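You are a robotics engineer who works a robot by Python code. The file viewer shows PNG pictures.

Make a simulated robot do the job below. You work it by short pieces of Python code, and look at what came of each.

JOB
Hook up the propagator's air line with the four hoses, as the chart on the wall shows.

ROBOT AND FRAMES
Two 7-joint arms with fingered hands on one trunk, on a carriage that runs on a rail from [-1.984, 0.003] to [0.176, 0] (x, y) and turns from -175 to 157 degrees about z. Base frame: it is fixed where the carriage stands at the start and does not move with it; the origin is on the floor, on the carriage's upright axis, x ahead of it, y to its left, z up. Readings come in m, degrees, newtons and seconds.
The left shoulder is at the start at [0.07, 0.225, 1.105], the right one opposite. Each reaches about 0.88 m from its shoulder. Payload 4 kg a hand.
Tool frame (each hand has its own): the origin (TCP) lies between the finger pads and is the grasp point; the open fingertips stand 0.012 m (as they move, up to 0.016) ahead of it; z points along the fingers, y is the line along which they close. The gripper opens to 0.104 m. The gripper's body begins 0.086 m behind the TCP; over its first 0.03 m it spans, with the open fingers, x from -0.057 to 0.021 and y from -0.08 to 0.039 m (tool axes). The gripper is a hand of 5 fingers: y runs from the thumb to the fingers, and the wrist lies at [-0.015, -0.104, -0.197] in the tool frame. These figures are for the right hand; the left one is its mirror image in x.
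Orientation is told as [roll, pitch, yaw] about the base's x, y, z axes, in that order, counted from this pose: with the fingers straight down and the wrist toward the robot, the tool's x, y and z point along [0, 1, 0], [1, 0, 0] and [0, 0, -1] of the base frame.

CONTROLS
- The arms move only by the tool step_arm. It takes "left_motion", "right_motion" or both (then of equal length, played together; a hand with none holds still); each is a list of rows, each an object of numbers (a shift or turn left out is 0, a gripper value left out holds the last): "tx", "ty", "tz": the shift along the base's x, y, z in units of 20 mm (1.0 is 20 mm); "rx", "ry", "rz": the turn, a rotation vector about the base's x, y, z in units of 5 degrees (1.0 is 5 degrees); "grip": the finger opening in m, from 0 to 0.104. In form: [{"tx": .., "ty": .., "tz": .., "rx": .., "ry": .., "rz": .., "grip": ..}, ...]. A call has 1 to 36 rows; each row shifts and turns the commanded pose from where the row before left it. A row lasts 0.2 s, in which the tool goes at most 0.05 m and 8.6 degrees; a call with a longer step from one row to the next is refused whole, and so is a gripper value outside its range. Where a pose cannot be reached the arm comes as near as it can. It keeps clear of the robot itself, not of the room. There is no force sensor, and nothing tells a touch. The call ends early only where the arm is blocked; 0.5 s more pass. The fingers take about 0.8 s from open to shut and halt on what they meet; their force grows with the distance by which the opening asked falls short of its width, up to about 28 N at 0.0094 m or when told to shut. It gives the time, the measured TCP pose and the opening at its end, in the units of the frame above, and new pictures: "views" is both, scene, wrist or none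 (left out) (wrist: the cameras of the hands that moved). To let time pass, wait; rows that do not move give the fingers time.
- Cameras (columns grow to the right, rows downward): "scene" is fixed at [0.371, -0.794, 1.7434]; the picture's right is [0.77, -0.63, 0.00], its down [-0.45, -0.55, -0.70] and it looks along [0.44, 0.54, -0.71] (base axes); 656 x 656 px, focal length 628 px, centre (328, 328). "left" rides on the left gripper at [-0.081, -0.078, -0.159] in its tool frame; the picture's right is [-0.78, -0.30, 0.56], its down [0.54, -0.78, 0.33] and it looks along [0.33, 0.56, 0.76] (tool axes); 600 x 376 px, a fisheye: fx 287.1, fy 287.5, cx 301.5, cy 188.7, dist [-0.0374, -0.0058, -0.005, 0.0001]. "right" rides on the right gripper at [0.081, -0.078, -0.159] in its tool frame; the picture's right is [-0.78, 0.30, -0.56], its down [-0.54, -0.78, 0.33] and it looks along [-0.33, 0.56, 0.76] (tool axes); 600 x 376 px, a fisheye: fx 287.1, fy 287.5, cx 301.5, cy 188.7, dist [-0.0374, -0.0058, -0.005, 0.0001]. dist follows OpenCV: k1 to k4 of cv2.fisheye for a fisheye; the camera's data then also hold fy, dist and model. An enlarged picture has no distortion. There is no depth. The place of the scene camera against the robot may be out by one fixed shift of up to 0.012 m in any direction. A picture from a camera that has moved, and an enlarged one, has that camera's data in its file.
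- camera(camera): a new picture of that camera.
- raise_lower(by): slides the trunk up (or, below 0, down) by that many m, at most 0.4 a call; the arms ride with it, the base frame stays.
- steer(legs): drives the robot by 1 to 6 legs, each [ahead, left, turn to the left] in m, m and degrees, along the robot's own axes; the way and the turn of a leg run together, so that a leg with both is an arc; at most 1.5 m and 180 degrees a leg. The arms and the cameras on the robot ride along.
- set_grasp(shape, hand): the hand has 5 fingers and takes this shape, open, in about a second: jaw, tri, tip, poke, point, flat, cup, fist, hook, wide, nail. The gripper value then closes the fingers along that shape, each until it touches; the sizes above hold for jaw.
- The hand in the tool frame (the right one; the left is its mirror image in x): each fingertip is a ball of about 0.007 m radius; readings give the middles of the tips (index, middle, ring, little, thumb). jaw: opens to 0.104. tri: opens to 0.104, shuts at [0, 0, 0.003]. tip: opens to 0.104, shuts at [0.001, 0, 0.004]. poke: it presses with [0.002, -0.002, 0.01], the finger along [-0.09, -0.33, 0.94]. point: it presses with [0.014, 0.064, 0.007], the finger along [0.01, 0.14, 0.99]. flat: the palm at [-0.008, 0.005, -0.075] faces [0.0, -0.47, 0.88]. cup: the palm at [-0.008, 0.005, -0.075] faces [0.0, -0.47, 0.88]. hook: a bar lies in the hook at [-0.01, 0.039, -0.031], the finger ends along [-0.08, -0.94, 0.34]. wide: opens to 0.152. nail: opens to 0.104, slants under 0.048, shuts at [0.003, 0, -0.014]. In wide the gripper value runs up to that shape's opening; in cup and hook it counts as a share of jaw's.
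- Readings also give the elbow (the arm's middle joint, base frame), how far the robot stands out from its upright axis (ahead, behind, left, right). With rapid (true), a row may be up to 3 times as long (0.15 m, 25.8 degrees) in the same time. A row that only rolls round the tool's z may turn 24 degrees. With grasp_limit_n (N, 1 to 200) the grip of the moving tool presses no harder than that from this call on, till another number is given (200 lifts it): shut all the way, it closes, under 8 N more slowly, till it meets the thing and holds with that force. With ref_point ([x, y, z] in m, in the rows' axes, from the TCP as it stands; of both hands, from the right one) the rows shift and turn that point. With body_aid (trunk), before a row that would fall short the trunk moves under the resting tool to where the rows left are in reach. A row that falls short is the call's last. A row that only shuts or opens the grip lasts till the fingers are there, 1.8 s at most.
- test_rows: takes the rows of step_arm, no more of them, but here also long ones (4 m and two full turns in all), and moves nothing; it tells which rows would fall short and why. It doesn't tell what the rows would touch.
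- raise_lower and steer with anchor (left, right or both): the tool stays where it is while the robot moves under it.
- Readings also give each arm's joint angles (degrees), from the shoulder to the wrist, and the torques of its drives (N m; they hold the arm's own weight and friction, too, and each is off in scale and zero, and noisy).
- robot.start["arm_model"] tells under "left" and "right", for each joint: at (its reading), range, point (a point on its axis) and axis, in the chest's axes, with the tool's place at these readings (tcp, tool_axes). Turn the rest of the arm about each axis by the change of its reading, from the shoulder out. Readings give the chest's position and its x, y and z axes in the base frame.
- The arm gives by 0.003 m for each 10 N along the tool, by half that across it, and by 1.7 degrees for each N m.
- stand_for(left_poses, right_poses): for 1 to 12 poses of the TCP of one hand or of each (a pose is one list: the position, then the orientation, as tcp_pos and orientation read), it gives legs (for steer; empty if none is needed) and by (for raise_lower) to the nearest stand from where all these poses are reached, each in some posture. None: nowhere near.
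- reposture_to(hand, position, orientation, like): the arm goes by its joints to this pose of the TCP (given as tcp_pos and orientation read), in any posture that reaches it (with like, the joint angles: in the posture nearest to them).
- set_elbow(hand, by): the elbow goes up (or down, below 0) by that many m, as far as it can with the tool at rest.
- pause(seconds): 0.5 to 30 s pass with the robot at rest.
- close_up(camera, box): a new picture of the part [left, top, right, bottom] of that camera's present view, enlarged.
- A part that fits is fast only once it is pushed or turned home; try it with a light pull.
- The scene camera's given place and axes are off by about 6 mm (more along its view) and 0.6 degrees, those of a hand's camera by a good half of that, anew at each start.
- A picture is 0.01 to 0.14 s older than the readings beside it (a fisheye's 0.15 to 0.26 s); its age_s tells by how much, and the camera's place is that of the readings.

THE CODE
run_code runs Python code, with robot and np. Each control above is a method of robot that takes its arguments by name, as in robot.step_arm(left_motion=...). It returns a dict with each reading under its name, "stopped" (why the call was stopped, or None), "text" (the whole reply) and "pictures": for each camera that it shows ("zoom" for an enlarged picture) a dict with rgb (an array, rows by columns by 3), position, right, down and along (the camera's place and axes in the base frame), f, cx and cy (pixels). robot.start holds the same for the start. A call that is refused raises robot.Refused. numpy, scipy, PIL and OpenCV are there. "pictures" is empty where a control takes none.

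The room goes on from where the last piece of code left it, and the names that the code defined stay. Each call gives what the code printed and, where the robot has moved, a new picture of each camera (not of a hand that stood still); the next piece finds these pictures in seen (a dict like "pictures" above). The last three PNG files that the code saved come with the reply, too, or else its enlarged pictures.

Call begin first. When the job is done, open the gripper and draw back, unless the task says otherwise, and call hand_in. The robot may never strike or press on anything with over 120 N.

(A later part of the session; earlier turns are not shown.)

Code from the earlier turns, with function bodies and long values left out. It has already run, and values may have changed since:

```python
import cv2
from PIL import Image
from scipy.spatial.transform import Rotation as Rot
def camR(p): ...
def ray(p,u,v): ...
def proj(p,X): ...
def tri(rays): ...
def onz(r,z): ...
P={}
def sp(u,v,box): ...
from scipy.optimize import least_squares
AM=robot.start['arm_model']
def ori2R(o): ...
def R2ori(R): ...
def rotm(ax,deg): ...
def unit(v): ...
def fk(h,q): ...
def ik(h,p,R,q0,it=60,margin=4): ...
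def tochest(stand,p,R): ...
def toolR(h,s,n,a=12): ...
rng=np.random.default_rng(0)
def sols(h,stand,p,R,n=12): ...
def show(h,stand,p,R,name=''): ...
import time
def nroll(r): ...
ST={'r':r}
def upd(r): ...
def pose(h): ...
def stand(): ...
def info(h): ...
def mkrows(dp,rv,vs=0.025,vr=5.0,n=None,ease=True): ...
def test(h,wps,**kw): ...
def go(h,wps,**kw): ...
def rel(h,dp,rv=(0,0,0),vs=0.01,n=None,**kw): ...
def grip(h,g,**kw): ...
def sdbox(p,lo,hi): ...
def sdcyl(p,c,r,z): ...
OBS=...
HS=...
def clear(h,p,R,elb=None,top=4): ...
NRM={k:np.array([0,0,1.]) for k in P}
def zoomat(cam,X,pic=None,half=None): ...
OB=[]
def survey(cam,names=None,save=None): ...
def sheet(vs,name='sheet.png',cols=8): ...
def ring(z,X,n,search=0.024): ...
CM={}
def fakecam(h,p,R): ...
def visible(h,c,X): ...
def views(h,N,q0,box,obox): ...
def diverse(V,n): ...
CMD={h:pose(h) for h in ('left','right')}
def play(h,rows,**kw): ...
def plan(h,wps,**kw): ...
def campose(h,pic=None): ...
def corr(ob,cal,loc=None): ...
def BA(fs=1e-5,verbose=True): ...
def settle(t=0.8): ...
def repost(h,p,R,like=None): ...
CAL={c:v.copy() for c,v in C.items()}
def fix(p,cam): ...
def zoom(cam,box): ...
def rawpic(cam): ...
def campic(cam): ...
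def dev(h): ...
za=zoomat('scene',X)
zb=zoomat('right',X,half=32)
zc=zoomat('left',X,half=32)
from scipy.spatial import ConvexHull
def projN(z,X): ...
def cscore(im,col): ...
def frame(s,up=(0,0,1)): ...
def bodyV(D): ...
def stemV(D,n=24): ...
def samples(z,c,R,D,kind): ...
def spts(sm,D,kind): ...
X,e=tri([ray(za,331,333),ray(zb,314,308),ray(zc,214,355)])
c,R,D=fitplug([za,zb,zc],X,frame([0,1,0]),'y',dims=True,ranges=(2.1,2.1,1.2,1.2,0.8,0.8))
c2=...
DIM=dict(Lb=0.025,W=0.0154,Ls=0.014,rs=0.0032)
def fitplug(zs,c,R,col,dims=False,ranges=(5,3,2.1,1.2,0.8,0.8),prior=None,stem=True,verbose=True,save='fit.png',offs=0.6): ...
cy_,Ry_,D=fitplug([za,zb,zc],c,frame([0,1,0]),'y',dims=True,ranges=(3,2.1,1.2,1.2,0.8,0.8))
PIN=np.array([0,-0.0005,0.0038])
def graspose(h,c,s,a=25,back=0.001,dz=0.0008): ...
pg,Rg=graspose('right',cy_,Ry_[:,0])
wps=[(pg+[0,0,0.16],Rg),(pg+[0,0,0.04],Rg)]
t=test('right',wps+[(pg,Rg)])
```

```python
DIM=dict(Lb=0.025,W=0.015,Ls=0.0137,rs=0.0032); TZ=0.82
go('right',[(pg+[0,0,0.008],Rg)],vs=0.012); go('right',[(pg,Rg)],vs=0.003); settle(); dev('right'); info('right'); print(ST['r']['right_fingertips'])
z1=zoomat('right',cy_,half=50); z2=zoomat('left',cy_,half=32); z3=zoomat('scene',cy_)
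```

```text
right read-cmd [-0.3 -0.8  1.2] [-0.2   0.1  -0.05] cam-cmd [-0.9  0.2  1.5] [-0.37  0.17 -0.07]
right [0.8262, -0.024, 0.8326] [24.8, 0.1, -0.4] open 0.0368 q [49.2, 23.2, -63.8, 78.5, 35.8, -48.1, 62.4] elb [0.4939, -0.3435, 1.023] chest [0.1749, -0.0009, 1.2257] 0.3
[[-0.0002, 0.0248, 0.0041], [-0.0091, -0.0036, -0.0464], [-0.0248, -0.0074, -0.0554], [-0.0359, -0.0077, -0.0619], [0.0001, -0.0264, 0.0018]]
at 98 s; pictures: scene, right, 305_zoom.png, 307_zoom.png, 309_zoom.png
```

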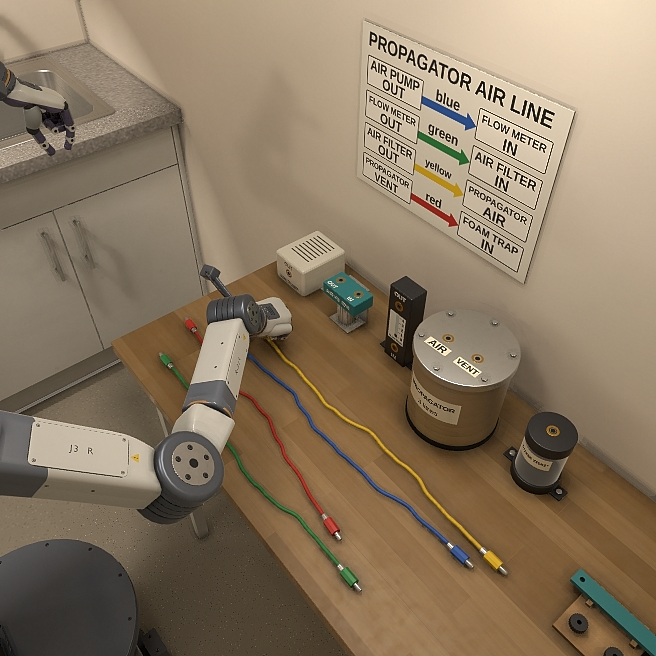

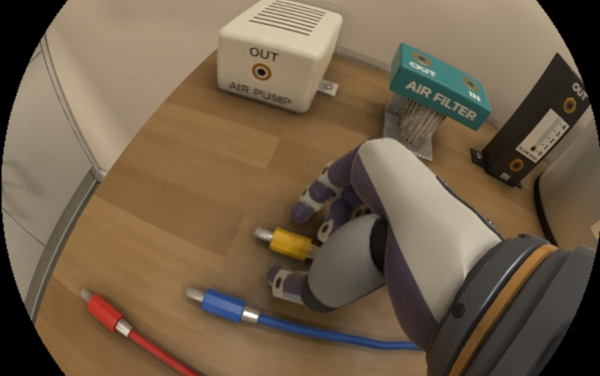

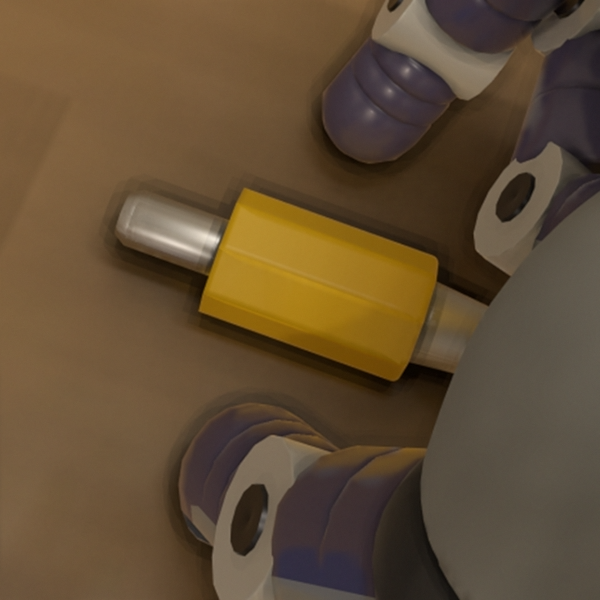

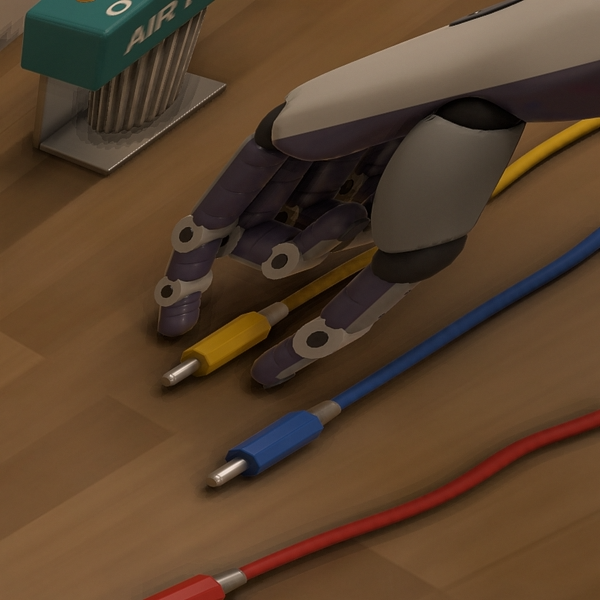

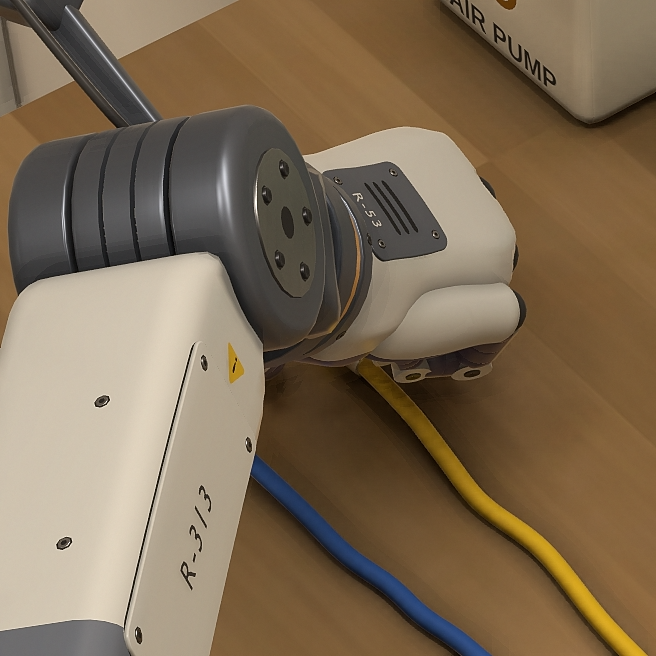

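```python
MT={}
for h in ('left','right'):
    seen_={o['clock']:o for o in OB if o['cam']==h and 'read' in o and not o.get('loose')}
    ts=[];Rs=[]
    for o in seen_.values():
        p,R=o['read']; ts.append(R.T@(o['pos']-p)); Rs.append(R.T@o['R'])
    Rm=Rot.from_matrix(Rs).mean().as_matrix(); tn=np.array([0.081*(1 if h=='right' else -1),-0.078,-0.159])
    print(h,np.mean(ts,0),np.std(ts,0),np.degrees(Rot.from_matrix(Rm@CM[h][1].T).as_rotvec()))
    CM[h]=(tn,Rm,CM[h][2]); MT[h]=(tn+Rm@CAL[h][:3],Rm@Rot.from_rotvec(CAL[h][3:6]).as_matrix())
def toolpic(h,half=48):
    u,v=(288,243) if h=='right' else (315,243)
    z=zoom(h,[u-half,v-half,u+half,v+half]); t,R=MT[h]; z=dict(z); z.update(position=t,right=R[:,0],down=R[:,1],along=R[:,2]); return z
def nomheld(h,a=25):
    sx=1 if h=='right' else -1; s=np.array([sx*np.cos(np.radians(a)),0,np.sin(np.radians(a))]); n=np.array([-sx*np.sin(np.radians(a)),0,np.cos(np.radians(a))])
    return PIN+s*0.001+n*0.0005,frame(s,-n)
HELD={}
def inhand(h,col,init=None,save='inhand.png',yprior=True,**kw):
    c,R=init or nomheld(h); z=toolpic(h)
    pr=(lambda c,R:[(c[1]+0.0005)/0.0015]) if yprior else None
    c,R,_=fitplug([z],c,R,col,prior=pr,offs=0.01,verbose=False,save=save,**kw); s=R[:,0]
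    print('in hand c',np.round(c*1000,1),'tilt %.1f side %.1f'%(np.degrees(np.arctan2(s[2],abs(s[0]))),np.degrees(np.arcsin(s[1]))),'up',np.round(R[:,2],2),'tip',np.round((c+s*TIPD)*1000,1),'open',ST['r'][h+'_opening'])
    HELD[h]=(c,R); return c,R
TIPD=DIM['Lb']/2+DIM['Ls']
inhand('right','y',yprior=False,save='a.png')
rel('right',[0,0,-0.0006])
play('right',[{'grip':0.024},{'grip':0.018},{},{'grip':0.012},{},{'grip':0.0},{},{}]); settle(0.6); print(ST['r']['right_fingertips'])
inhand('right','y',save='b.png')
rel('right',[0,-0.01,0.05],vs=0.01); settle(); print(ST['r']['right_fingertips'])
inhand('right','y',save='c.png')
z2=zoomat('left',CMD['right'][0],half=32)
sheet([np.array(Image.open(f)) for f in('a.png','b.png','c.png')]+[cv2.resize(z2['rgb'][100:500,100:500],(400,400))],'abc.png',cols=4)
```

```text
left [-0.0818 -0.0793 -0.1578] [0.0009 0.0005 0.001 ] [-0.1908  0.054  -0.0876]
right [ 0.0822 -0.0783 -0.159 ] [0.0007 0.0011 0.0005] [ 0.0745 -0.2186  0.0789]
in hand c [-0.2 -2.1  0.1] tilt 30.8 side 2.0 up [ 0.45  0.42 -0.79] tip [22.3 -1.1 13.5] open 0.0368
[[0.0005, 0.0124, 0.0027], [-0.0076, -0.0026, -0.0592], [-0.0249, -0.0051, -0.0657], [-0.0372, -0.0063, -0.0701], [0.0014, -0.0119, 0.0024]]
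in hand c [ 0.9 -1.5 -1. ] tilt 31.0 side 0.5 up [ 0.46  0.44 -0.77] tip [23.4 -1.3 12.5] open 0.0137
[[0.0005, 0.0124, 0.0027], [-0.0076, -0.0026, -0.0592], [-0.0249, -0.0051, -0.0657], [-0.0372, -0.0063, -0.0701], [0.0014, -0.0119, 0.0024]]
in hand c [ 1.  -1.3 -1.3] tilt 29.9 side 0.8 up [ 0.47  0.33 -0.82] tip [23.7 -1.  11.7] open 0.0137
at 105 s; pictures: scene, right, b.png, c.png, abc.png
```

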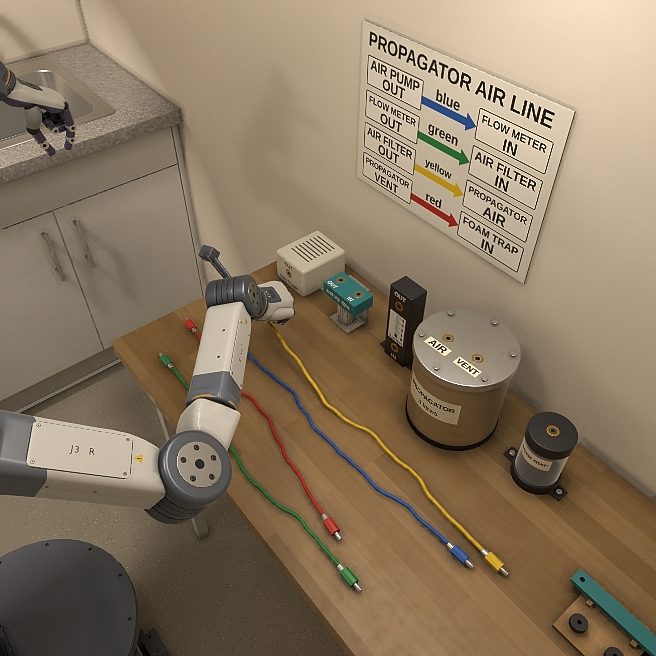

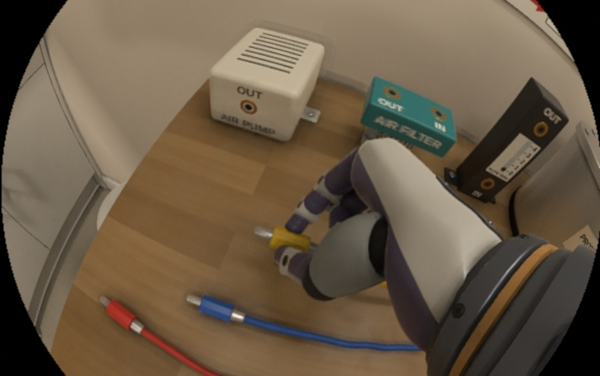

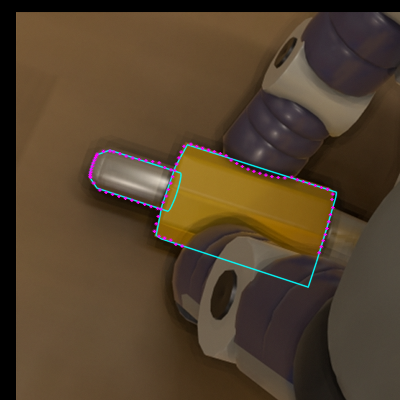

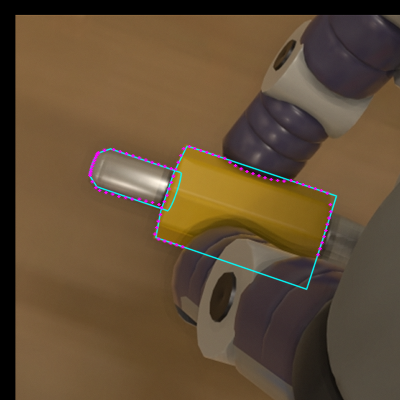

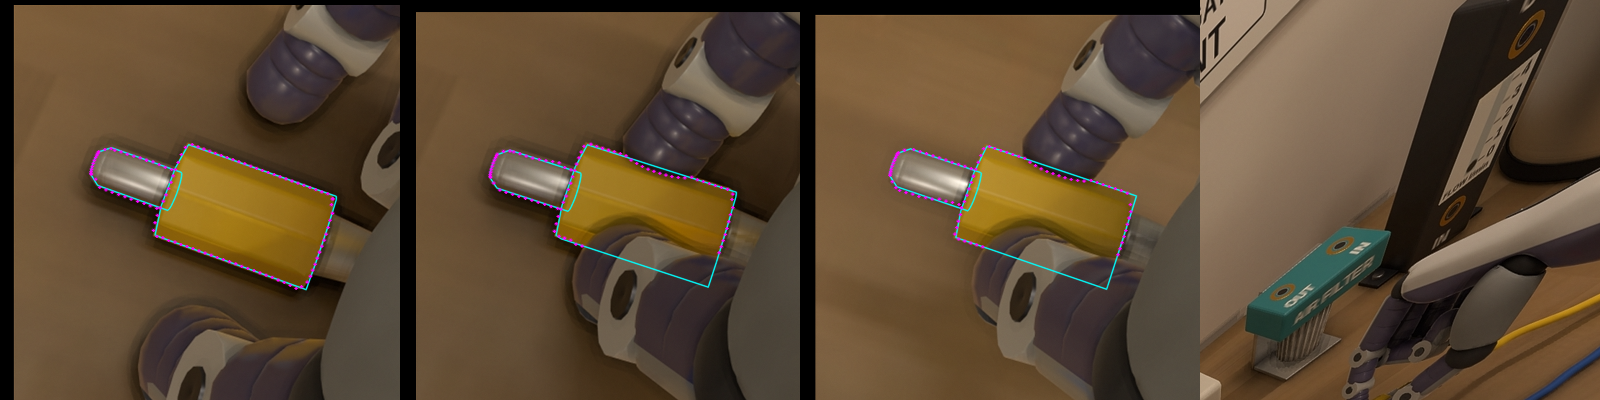

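```python
def plugpose(h,port,gap,n,held=None):
    """tool pose that puts the stem's tip `gap` before the port, the fingers pointing along n"""
    c,Rh=held or HELD[h]; sh=Rh[:,0]; s=-NRM[port]
    nh=unit(np.array([0,0,1.])-sh*sh[2]); n=np.array(n,float); n=unit(n-s*(n@s))
    R=np.array([s,n,np.cross(s,n)]).T@np.array([sh,nh,np.cross(sh,nh)])
    return P[port]-s*gap-R@(c+sh*TIPD),R
HELD['right']=nomheld('right')
pA,RA=plugpose('right','AIR',0.04,[1,-0.35,0]); print(pA,R2ori(RA),clear('right',*plugpose('right','AIR',-0.014,[1,-0.35,0])))
from scipy.spatial.transform import Slerp
def mid(R1,R2,t): return Slerp([0,1],Rot.from_matrix([R1,R2]))(t).as_matrix()
wps=[([0.82,-0.12,1.0],Rg),([0.82,-0.28,1.07],mid(Rg,RA,0.5)),([0.86,-0.36,1.08],RA)]
t=test('right',wps+[(pA,RA),(pA-[0,0,0.055],RA)]); print(t['text'].split('\n')[0])
if 'every row is in reach' in t: go('right',wps,vs=0.02,vr=4); settle(); dev('right'); info('right'); inhand('right','y'); HELD['right']=nomheld('right')
```

```text
[ 0.9659 -0.375   1.0694] [-65.     0.    70.71] [(0.004, 'pip1', 'prop'), (0.009, 'thb2', 'prop'), (0.018, 'thb', 'prop'), (0.029, 'kn1', 'prop')]
every row is in reach
right read-cmd [-0.1  0.6 -0.3] [ 0.48  0.15 -0.11] cam-cmd [ 0.5  1.3 -0.8] [ 0.41  0.08 -0.05]
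right [0.8599, -0.3594, 1.0797] [-64.7, -0.4, 70.6] open 0.0132 q [67.3, 69.6, -69.9, 99.5, 60.7, -21.2, -51.0] elb [0.3727, -0.5372, 1.1784] chest [0.1751, -0.001, 1.2261] 0.3
in hand c [-0.1  0.4  4.8] tilt -3.1 side 0.8 up [-0.04 -0.47 -0.88] tip [26.   0.8  3.4] open 0.0132
at 115 s; pictures: scene, right, inhand.png
```

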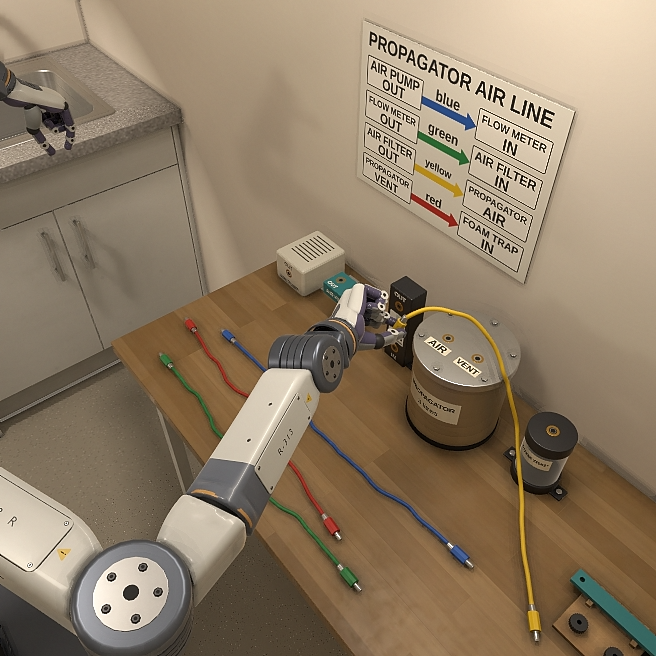

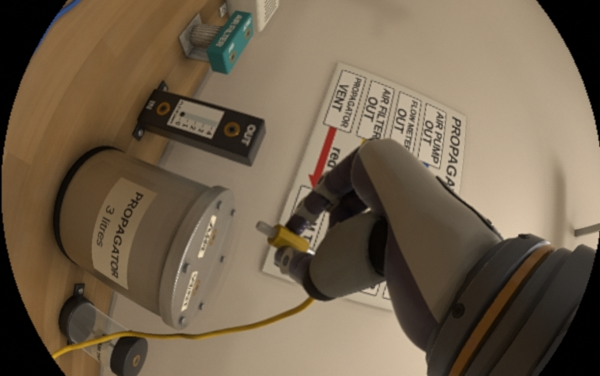

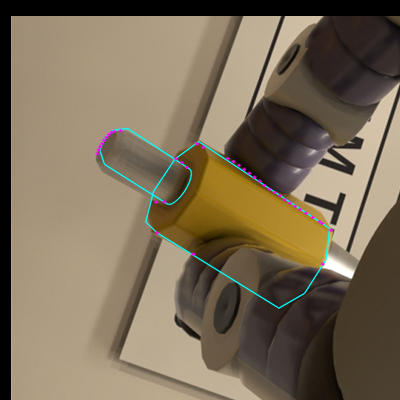

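```python
i0=nomheld('right',-3)
for k in range(2):
    settle(3); inhand('right','y',init=i0,save=None)
z=zoom('scene',[500,540,656,656]); z3=zoomat('scene',CMD['right'][0])
print(onz(ray(campic('scene'),534,620),0.8275))
```

```text
in hand c [ 4.2 -1.5  1.3] tilt -18.5 side 11.9 up [-0.12 -0.63 -0.77] tip [28.5  3.9 -6.9] open 0.0125
in hand c [-2.4  3.1 11.1] tilt -18.3 side -3.0 up [-0.3   0.19 -0.94] tip [22.4  1.8  2.9] open 0.012
[ 0.802  -0.7313  0.8275]
at 125 s; pictures: scene, 332_zoom.png, 333_zoom.png, 335_zoom.png
```

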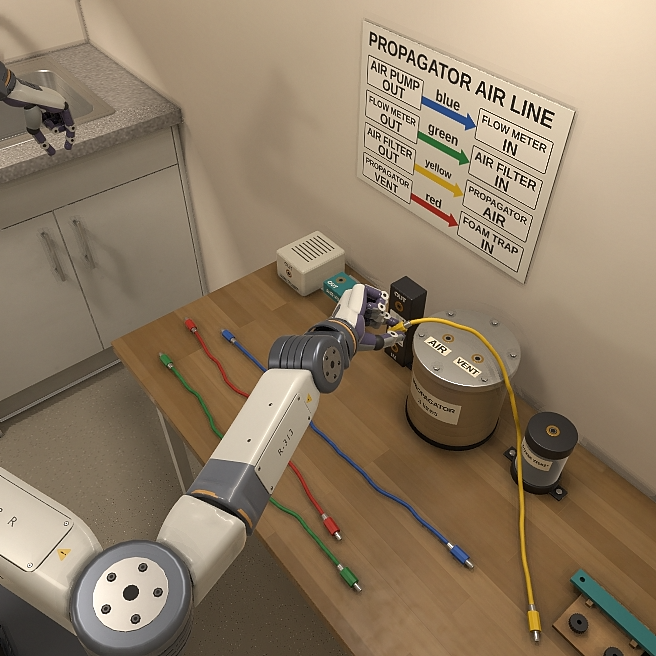

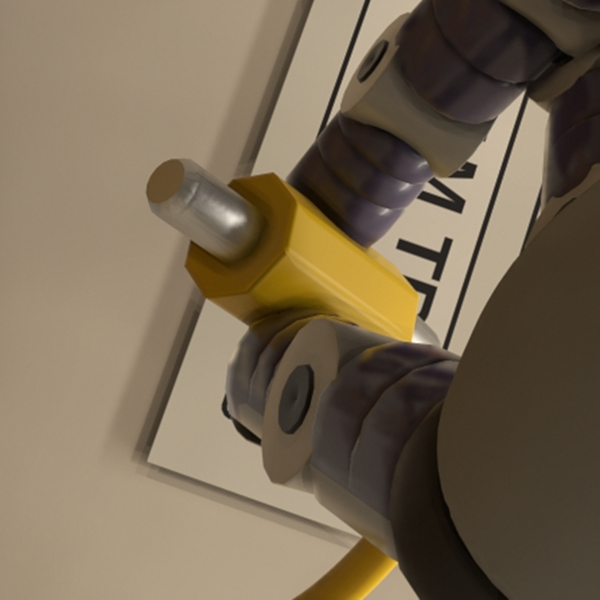

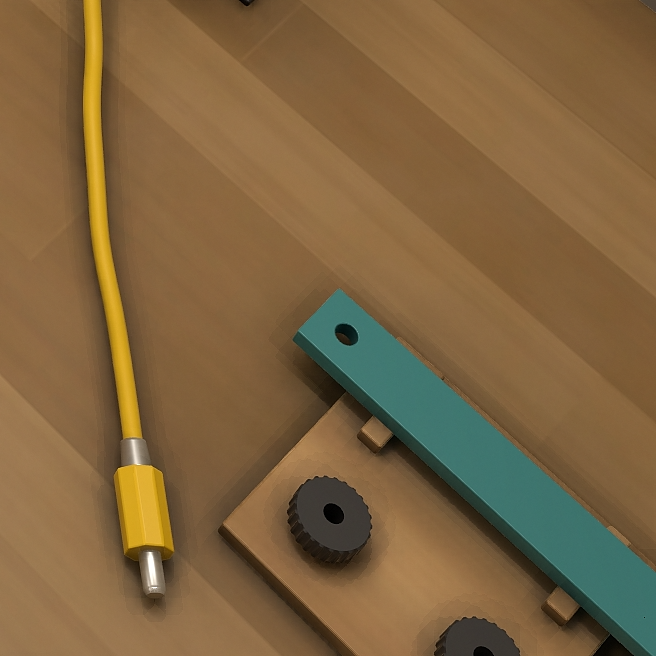

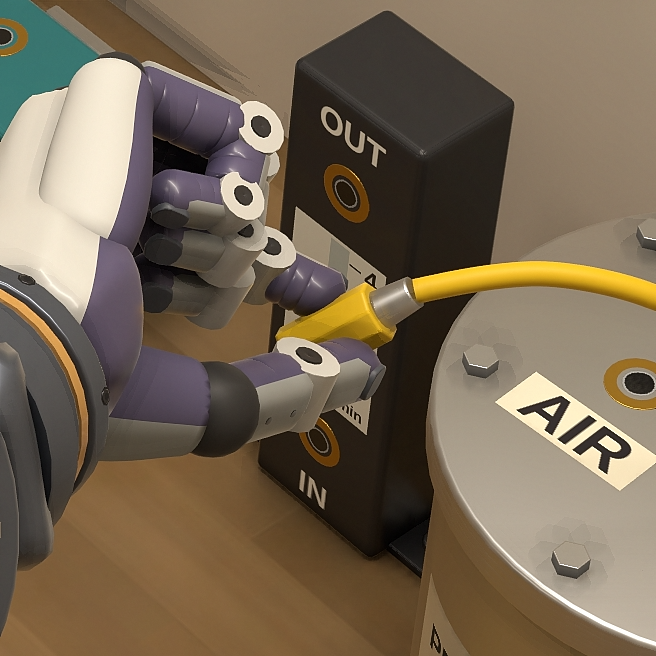

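```python
wps=[([0.82,-0.28,1.07],mid(Rg,RA,0.5)),([0.82,-0.12,0.98],Rg),([0.826,-0.06,0.88],Rg),([0.826,-0.05,0.86],Rg)]
go('right',wps,vs=0.02,vr=4); settle(3); info('right'); z=toolpic('right'); z2=zoomat('left',CMD['right'][0],half=45)
```

```text
right [0.8258, -0.0489, 0.8603] [24.9, 0.1, -0.4] open 0.0119 q [49.5, 27.3, -61.0, 83.5, 39.0, -51.2, 60.0] elb [0.4882, -0.3646, 1.0325] chest [0.174, -0.0008, 1.2253] 0.3
at 137 s; pictures: scene, right, 341_zoom.png, 343_zoom.png
```

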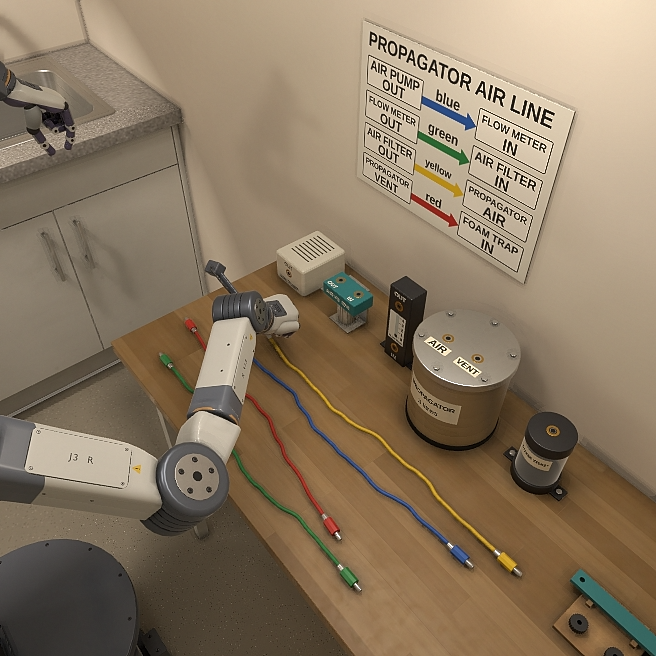

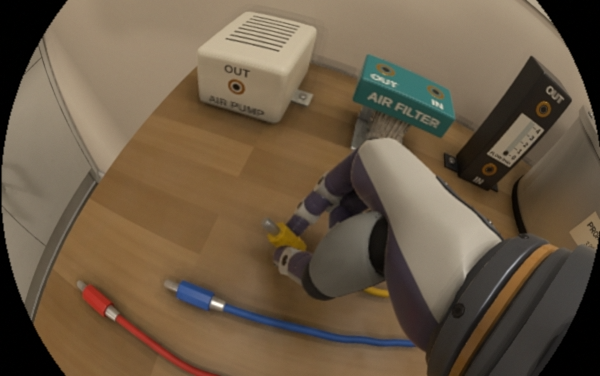

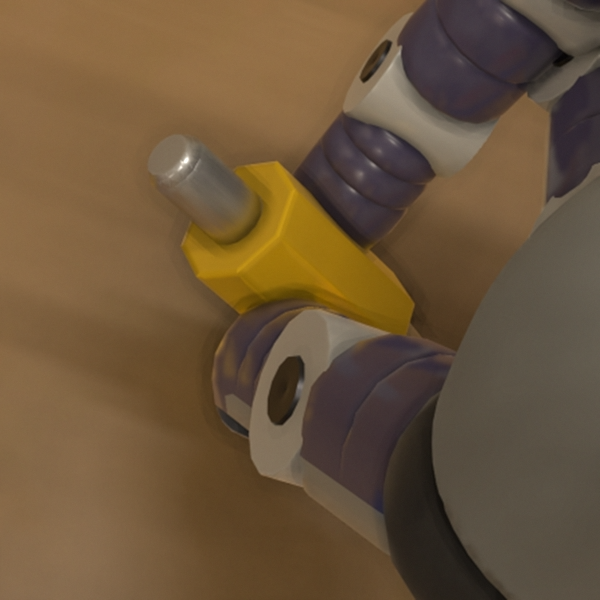

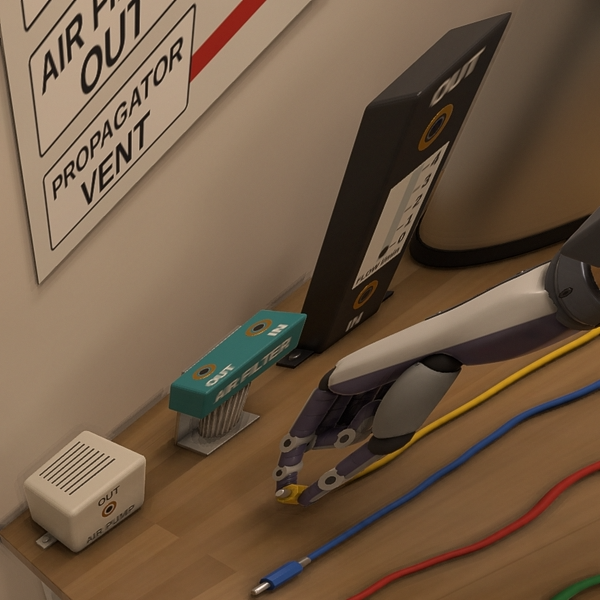

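```python
go('right',[([0.826,-0.04,0.842],Rg)],vs=0.003); settle(3)
go('right',[([0.826,-0.04,0.835],Rg)],vs=0.002); settle(3); z=toolpic('right')
play('right',[{'grip':0.012},{},{'grip':0.02},{},{'grip':0.036},{}])
rel('right',[0,0,0.05],vs=0.012)
upd(robot.set_grasp(shape='tri',hand='right')); grip('right',0.036); settle(); print(ST['r']['right_fingertips']); dev('right')
X=np.array([0.826,-0.038,0.8275])
zb=zoomat('right',X,half=45); zc=zoomat('left',X,half=32)
flat=lambda c,R:[(c[2]-0.8275)/0.001,R[2,0]/0.05]
cy_,Ry_,D=fitplug([zb,zc],X,frame([0,1,0]),'y',prior=flat)
```

```text
[[0.009, 0.0257, 0.0045], [-0.0089, 0.0246, 0.0033], [-0.0247, -0.0066, -0.0568], [-0.0361, -0.0078, -0.0612], [-0.0001, -0.0264, 0.0028]]
right read-cmd [1.  0.4 0.5] [0.   0.1  0.05] cam-cmd [-0.1  2.4 -0.3] [ 0.08  0.08 -0.  ]
plug y c [ 0.8218 -0.0278  0.828 ] s [ 0.0365  0.9982 -0.0476] up [0.0035 0.0475 0.9989] n 219 med 0.09 off [[9.5, -0.4], [6.9, -9.5]]
at 154 s; pictures: scene, right, fit.png
```

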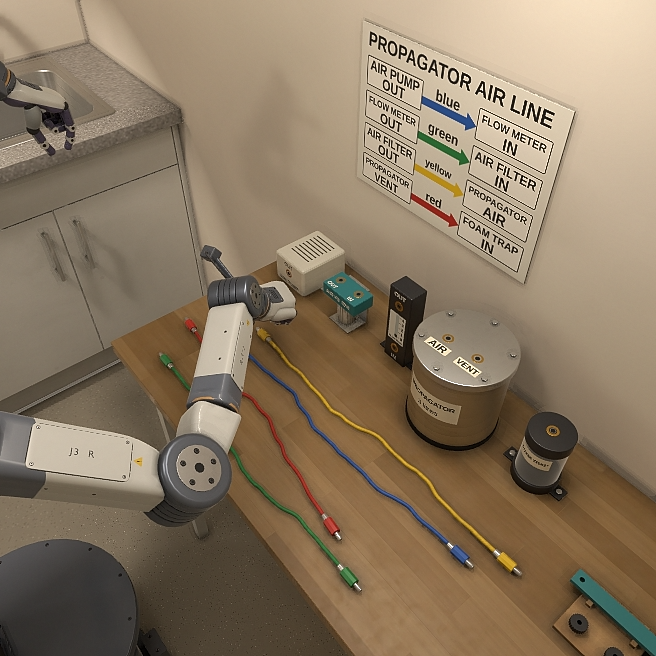

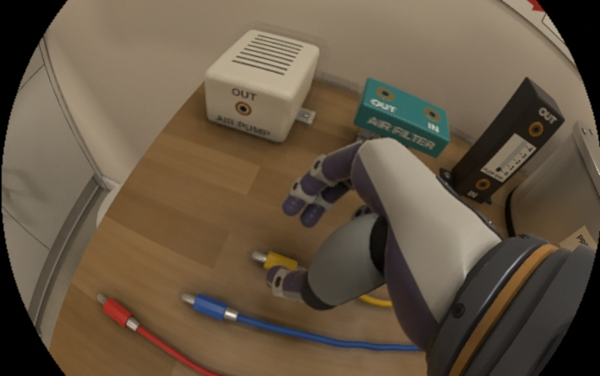

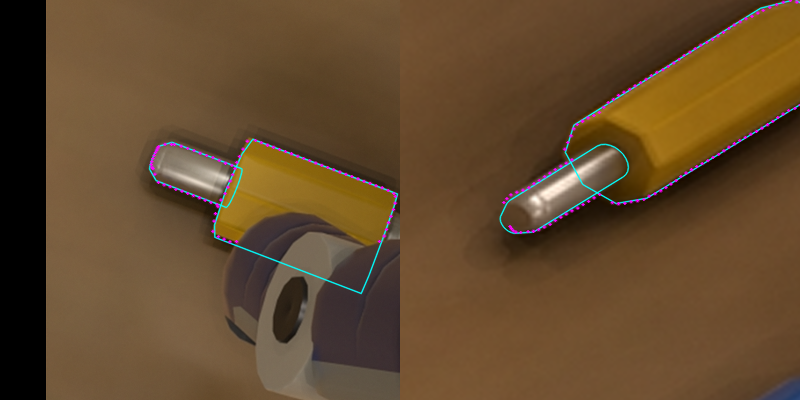

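```python
def fitplug(zs,c,R,col,dims=False,ranges=(5,4,3,2.1,1.2,0.8,0.8),prior=None,stem=True,verbose=True,save='fit.png',offs=0.6,marks=()):
    c=np.array(c,float); D=dict(DIM); pre=[(cv2.GaussianBlur(z['rgb'].astype('f4'),(0,0),1.0)) for z in zs]; cs=[np.clip(cscore(p,col),-1,1).astype('f4') for p in pre]
    off=np.zeros((len(zs),2)); offs=np.broadcast_to(offs,(len(zs),))
    for rg in ranges:
        data=[]
        for iz,(z,im,sc) in enumerate(zip(zs,pre,cs)):
            H,W=sc.shape
            for kind in ((0,1) if (rg<=1.3 and stem) else (0,)):
                sm,ppm=samples(z,c,R,D,kind); uv=projN(z,c+spts(sm,D,kind)@R.T)+off[iz]*ppm; n=sm[:,3:5]
                ts=np.arange(-rg*ppm-3,rg*ppm+3.01,0.5); X=(uv[:,0:1]+n[:,0:1]*ts-0.5).astype('f4'); Y=(uv[:,1:2]+n[:,1:2]*ts-0.5).astype('f4')
                pr=cv2.remap(sc,X,Y,cv2.INTER_LINEAR); pi=cv2.remap(im,X,Y,cv2.INTER_LINEAR)
                if kind==0:
                    g=-(pr[:,8:]-pr[:,:-8]); g=g*((pr[:,:-8]>0)&(pr[:,8:]<0.2)); thr=0.3
                else:
                    ch=(pi[...,0]-pi[...,2])/(pi.sum(-1)+25)
                    g=np.abs(ch[:,8:]-ch[:,:-8])*8+np.linalg.norm(pi[:,8:]-pi[:,:-8],axis=-1)/(pi[:,4:-4].sum(-1)/3+20)*0.4; g=g*(pr.max(1,keepdims=True)<0); thr=0.2
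                tt=ts[4:-4]; k=(g*np.exp(-0.5*(tt/(rg*ppm))**2)).argmax(1); gm=g[np.arange(len(k)),k]
                wv=np.clip(g-0.7*gm[:,None],0,None)*(np.abs(tt[None]-tt[k][:,None])<4)+1e-9; te=(wv*tt).sum(1)/wv.sum(1)
                ok=(gm>thr)&(uv[:,0]>8)&(uv[:,0]<W-8)&(uv[:,1]>8)&(uv[:,1]<H-8)
                if ok.any(): data.append((iz,kind,sm[ok],(uv+n*te[:,None])[ok],ppm))
        fs=max(0.2,rg/4); pw=0.4*max(1,rg/1.5)
        def un(x):
            D2=dict(D)
            if dims and rg<=2:
                for i,k in enumerate(DIM): D2[k]=float(D[k]+x[6+i]*1e-3)
            return c+x[:3]*1e-3,R@Rot.from_rotvec(np.radians(x[3:6])).as_matrix(),D2,off+x[10:].reshape(-1,2)
        def res(x):
            c2,R2,D2,o2=un(x); r=np.concatenate([((projN(zs[iz],c2+spts(sm,D2,kd)@R2.T)+o2[iz]*ppm-e)*sm[:,3:5]).sum(1)/ppm*(1 if kd==0 else 0.7) for iz,kd,sm,e,ppm in data]+[np.zeros(1)])
            o=[np.sign(r)*fs*np.sqrt(np.log1p((r/fs)**2))]
            o.append(x[:3]*0.02); o.append(x[3:6]*np.array([0.15 if rg>2.5 else 0.01,0.03,0.03])*(3 if rg>3.5 else 1)); o.append(x[6:10]*0.05); o.append((o2/offs[:,None]).ravel()*pw)
            if prior is not None: o.append(np.atleast_1d(prior(c2,R2))*pw)
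            return np.concatenate(o)
        f=least_squares(res,np.zeros(10+2*len(zs))); c,R,D,off=un(f.x)
    vs=[]
    for iz,z in enumerate(zs):
        ppm=z['f']/((c-z['position'])@z['along'])/1000; u0=projN(z,c+R[:,0]*0.012); k=400/(np.linalg.norm(c-z['position'])/((c-z['position'])@z['along'])*64*ppm)
        M=np.array([[k,0,200-k*(u0[0]-0.5)],[0,k,200-k*(u0[1]-0.5)]]); im=cv2.warpAffine(z['rgb'],M,(400,400),flags=cv2.INTER_CUBIC)
        T=lambda uv:np.round(((uv-u0)*k+200)*8).astype('i4')
        for V in (bodyV(D),stemV(D)):
            uv=projN(z,c+V@R.T)+off[iz]*ppm; cv2.polylines(im,[T(uv[ConvexHull(uv).vertices])],True,(0,255,255),1,cv2.LINE_AA,3)
        for zz,kd,sm,e,_ in data:
            if zz==iz:
                for q in T(e): cv2.circle(im,tuple(int(a) for a in q),7,(255,0,255),-1,cv2.LINE_AA,3)
        for m in marks: cv2.polylines(im,[T(projN(z,m))],True,(0,255,0),1,cv2.LINE_AA,3)
        vs.append(im)
    if save: sheet(vs,save,cols=min(3,len(vs)))
    n=sum(len(d[2]) for d in data)
    if verbose: print('plug',col,'c',c,'s',R[:,0],'up',R[:,2],'n',n,'med %.2f'%np.median(np.abs(f.fun[:n])),'off',np.round(off,1).tolist(),{k:round(v*1000,2) for k,v in D.items()} if dims else '')
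    ST['off']=off; ST['vs']=vs
    return c,R,D
cy_,Ry_,D=fitplug([zb,zc],X,frame([0,1,0]),'y',prior=flat)
A_=8; BACK=0.0015
pg,Rg=graspose('right',cy_,Ry_[:,0],a=A_,back=BACK,dz=0.0011); print(pg,R2ori(Rg))
go('right',[(pg+[0,0,0.03],Rg)],vs=0.012,vr=4);go('right',[(pg+[0,0,0.008],Rg)],vs=0.01); go('right',[(pg,Rg)],vs=0.003); settle(); dev('right'); info('right')
z1=toolpic('right'); z2=zoomat('left',cy_,half=32)
```

```text
plug y c [ 0.8258 -0.0369  0.8283] s [0.0161 0.9999 0.001 ] up [ 0.013  -0.0012  0.9999] n 222 med 0.10 off [[-0.4, 0.3], [-0.1, -0.7]] 
[ 0.8263 -0.0389  0.8332] [ 8.      0.     -0.9225]
right read-cmd [-0.4  0.2  1.3] [ 0.1  -0.2  -0.38] cam-cmd [-2.2  0.6 -0.2] [ 0.12 -0.17 -0.22]
right [0.8259, -0.0387, 0.8345] [8.1, -0.2, -1.3] open 0.0346 q [53.7, 19.9, -68.4, 78.6, 27.4, -63.1, 63.0] elb [0.5119, -0.3243, 1.0394] chest [0.1738, 0.0009, 1.2263] 0.3
at 159 s; pictures: scene, right, fit.png
```

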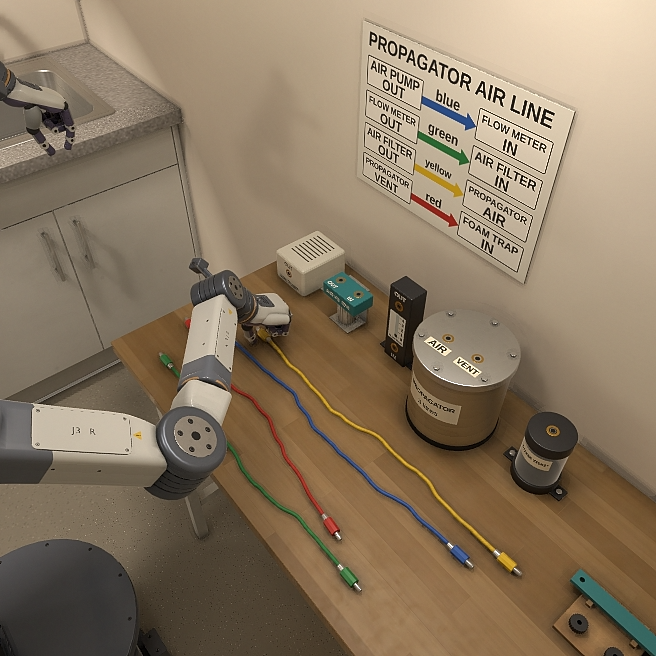

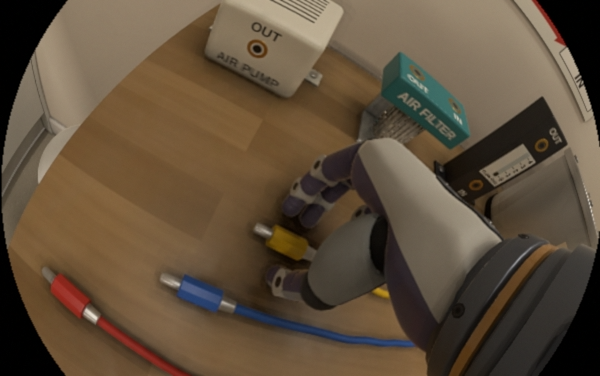

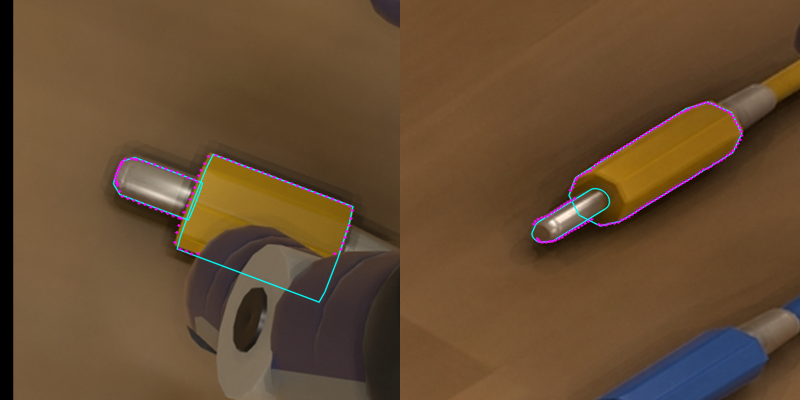

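```python
def tiles(zs,name='tiles.png',size=480): sheet([cv2.resize(z['rgb'],(size,size),interpolation=cv2.INTER_AREA) for z in zs],name,cols=min(3,len(zs)))
rel('right',[0,0,-0.001]); settle(0.6); z1=toolpic('right')
def close(h): play(h,[{'grip':0.024},{'grip':0.018},{},{'grip':0.012},{},{'grip':0.0},{},{}]); settle(0.6); print(ST['r'][h+'_fingertips'],ST['r'][h+'_opening'])
close('right'); z2=toolpic('right')
rel('right',[0,-0.005,0.04],vs=0.01); settle(); print(ST['r']['right_fingertips']); z3=toolpic('right')
z4=zoomat('left',CMD['right'][0],half=25); z5=zoomat('scene',CMD['right'][0],half=40)
tiles([z1,z2,z3,z4,z5])
```

```text
[[0.0082, 0.014, 0.0037], [-0.0109, 0.0136, 0.0034], [-0.0256, -0.0041, -0.0653], [-0.0367, -0.0058, -0.0697], [0.0006, -0.0093, 0.001]] 0.0143
[[0.0097, 0.0045, 0.003], [-0.0088, 0.0032, 0.0034], [-0.0242, -0.0076, -0.058], [-0.0364, -0.0088, -0.0646], [0.0011, 0.0026, 0.0013]]
at 165 s; pictures: scene, right, tiles.png
```

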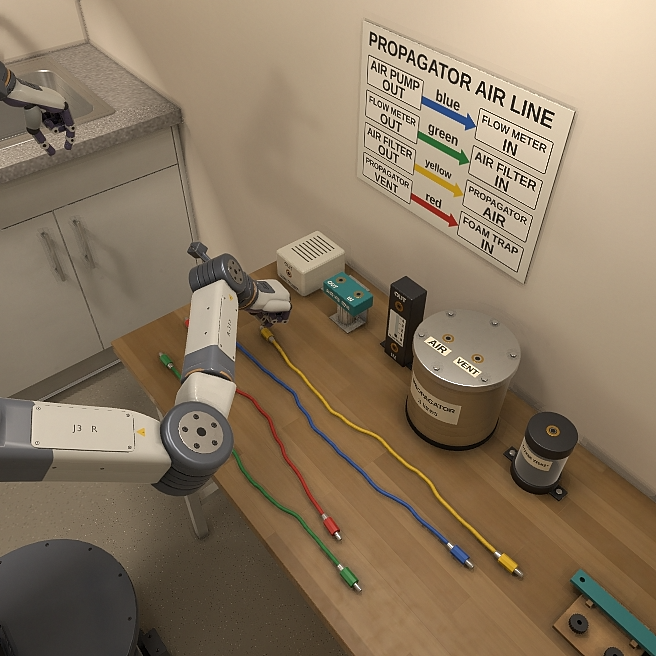

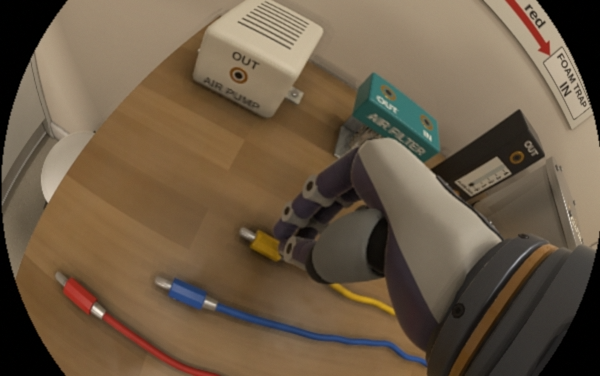

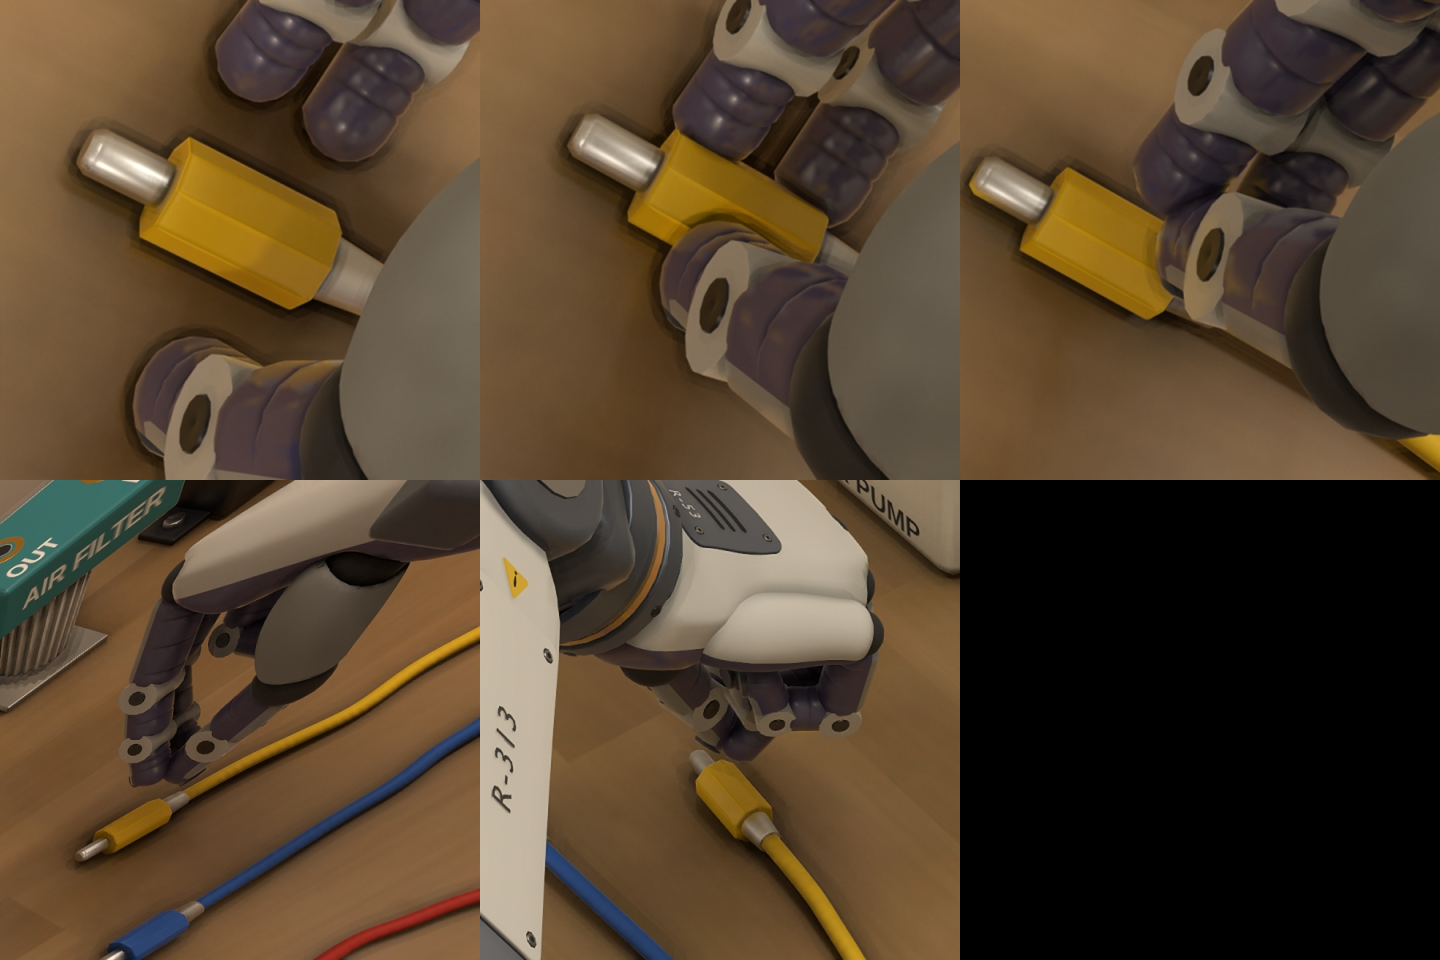

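```python
grip('right',0.03)
def armspheres(h,p,R,q=None,st=None):
    st=st or stand(); m=np.array([1 if h=='right' else -1,1,1]); sp=[(p+R@(np.array(c)*m),rr) for c,rr in HS.values()]+[(p,0.025)]
    if q is not None:
        W=fk(h,q)[2]@rotm([0,0,1],st[1]).T+[st[0],0,st[2]]
        for f in (0,.25,.5,.75): sp.append((W[3]+(W[5]-W[3])*f,0.06)); sp.append((W[1]+(W[3]-W[1])*f,0.065))
    return np.array([s[0] for s in sp]),np.array([s[1] for s in sp])
def qnow(h): return np.array(ST['r'][h+'_joint angles'],float)
def observer(h,X,dirn,dist=(0.26,0.5),spread=0.25,N=700,other=None,top=3,minclear=0.05,st=None):
    st=st or stand(); o='left' if h=='right' else 'right'; oc,orr=other or armspheres(o,*CMD[o],qnow(o)); out=[]; q0=qnow(h); dirn=unit(dirn)
    cam0=dict(CM[h][2]); cam0.update(position=np.zeros(3),right=np.array([1.,0,0]),down=np.array([0,1.,0]),along=np.array([0,0,1.]))
    for _ in range(N):
        d=unit(dirn+rng.normal(size=3)*spread/1.7); L=rng.uniform(*dist); c=X+d*L
        u,v=(rng.uniform(365,470),rng.uniform(70,300)) if rng.random()<0.7 else (rng.uniform(220,420),rng.uniform(50,105))
        if h=='right': u=603-u
        dc=ray(cam0,u,v)[1]; Rc=rotm(-d,rng.uniform(0,360))@Rot.align_vectors([-d],[dc])[0].as_matrix()
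        R=Rc@MT[h][1].T; p=c-R@MT[h][0]
        cl=min(clear(h,p,R)[0][0],min(f(p) for f in OBS.values())-0.03)
        if cl<minclear: continue
        pc,Rch=tochest(st,p,R); w=pc+Rch@np.array([0,-0.104,-0.197])
        if np.linalg.norm(w-np.array(AM[h]['point'][1]))>0.65: continue
        q,e=ik(h,pc,Rch,q0,it=30,margin=10)
        if e>1e-3: continue
        sc,sr=armspheres(h,p,R,q,st)
        dd=(np.linalg.norm(sc[:,None]-oc[None],axis=-1)-sr[:,None]-orr[None]).min()
        cl=min(cl,min(f(a)-b for a,b in zip(sc,sr) for f in OBS.values()))
        if dd<0.05 or cl<minclear: continue
        t=np.clip((oc-X)@d,0.06,L); occ=(np.linalg.norm(oc-(X+t[:,None]*d),axis=1)-orr).min()
        if occ<0.005: continue
        cost=np.arccos(d@dirn)*1.0+L*1.5+np.abs(q-q0).max()/250+np.hypot(u-301,v-188)/600-min(cl,0.1)*2
        out.append((cost,p,R,q,d,L,cl,dd))
    out.sort(key=lambda a:a[0])
    for a in out[:top]: print('cost %.2f'%a[0],np.round(a[1],3),np.round(R2ori(a[2])),'q',np.round(a[3]),'dir',np.round(a[4],2),'L %.2f clear %.3f other %.3f'%a[5:])
    return out
def pathclear(h,wps,n=8):
    p,R=CMD[h]; q=qnow(h); st=stand(); o='left' if h=='right' else 'right'; oc,orr=armspheres(o,*CMD[o],qnow(o)); best=(9,None); dmin=9; emax=0
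    for p2,R2 in wps:
        for t in np.linspace(0,1,n+1)[1:]:
            pp=p+(np.array(p2)-p)*t; RR=mid(R,R2,t); q,e=ik(h,*tochest(st,pp,RR),q,it=15,margin=1); emax=max(emax,e)
            el=fk(h,q)[2][3]@rotm([0,0,1],st[1]).T+[st[0],0,st[2]]
            c=clear(h,pp,RR,el)[0]
            c2=min((round(float(f(pp))-0.015,3),'tcp',k) for k,f in OBS.items())
            best=min(best,c,c2,key=lambda a:a[0])
            sc,sr=armspheres(h,pp,RR,q,st); dmin=min(dmin,(np.linalg.norm(sc[:,None]-oc[None],axis=-1)-sr[:,None]-orr[None]).min())
        p,R=np.array(p2),R2
    return best,round(float(dmin),3),round(float(emax),4)
def safego(h,wps,need=0.025,**kw):
    pc=pathclear(h,wps); t=test(h,wps); ok='every row is in reach' in t
    print('path',pc,'reach' if ok else t['text'][:700])
    if ok and pc[0][0]>=need and pc[1]>0.02: return go(h,wps,**kw)
    print('NOT MOVED'); return False
t0=time.time(); O=observer('left',np.array([0.826,-0.037,0.83]),[0,1,0.25],spread=0.15,N=1500); print(time.time()-t0)
safego('left',[(O[0][1],O[0][2])],vs=0.035,vr=6); settle(); info('left')
X=np.array([0.826,-0.037,0.8275])
zb=zoomat('right',X,half=45); zc=zoomat('left',X,half=40); za=zoomat('scene',X)
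cy_,Ry_,D=fitplug([zb,zc,za],X,frame([0,1,0]),'y',prior=flat)
```

```text
cost 0.89 [0.8   0.108 0.979] [154.  44. -92.] q [ 26.  25. -24.  72. 129. -60. 103.] dir [-0.04  0.97  0.23] L 0.33 clear 0.069 other 0.073
cost 0.89 [0.773 0.052 0.942] [ 124.   52. -135.] q [ 39.  27. -40.  67. 121. -72. 122.] dir [0.03 0.96 0.28] L 0.28 clear 0.057 other 0.059
cost 0.90 [0.789 0.101 0.973] [ 147.   42. -108.] q [ 30.  25. -27.  65. 131. -71. 108.] dir [0.   0.98 0.2 ] L 0.32 clear 0.069 other 0.067
5.403681516647339
path ((0.069, 'palm', 'table'), 0.073, 0.0001) reach
left [0.8009, 0.1074, 0.9832] [154.1, 43.7, -92.1] open 0.0183 q [27.3, 28.6, -29.6, 72.8, 135.8, -56.5, 100.9] elb [0.3997, 0.3837, 0.9649] chest [0.1749, -0.0001, 1.2264] 0.3
plug y c [ 0.8323 -0.04    0.8271] s [0.0837 0.9964 0.012 ] up [ 0.2334 -0.0313  0.9719] n 232 med 0.12 off [[1.0, -0.7], [-1.0, -0.4], [-0.5, -0.4]]
at 174 s; pictures: scene, right, left, fit.png
```

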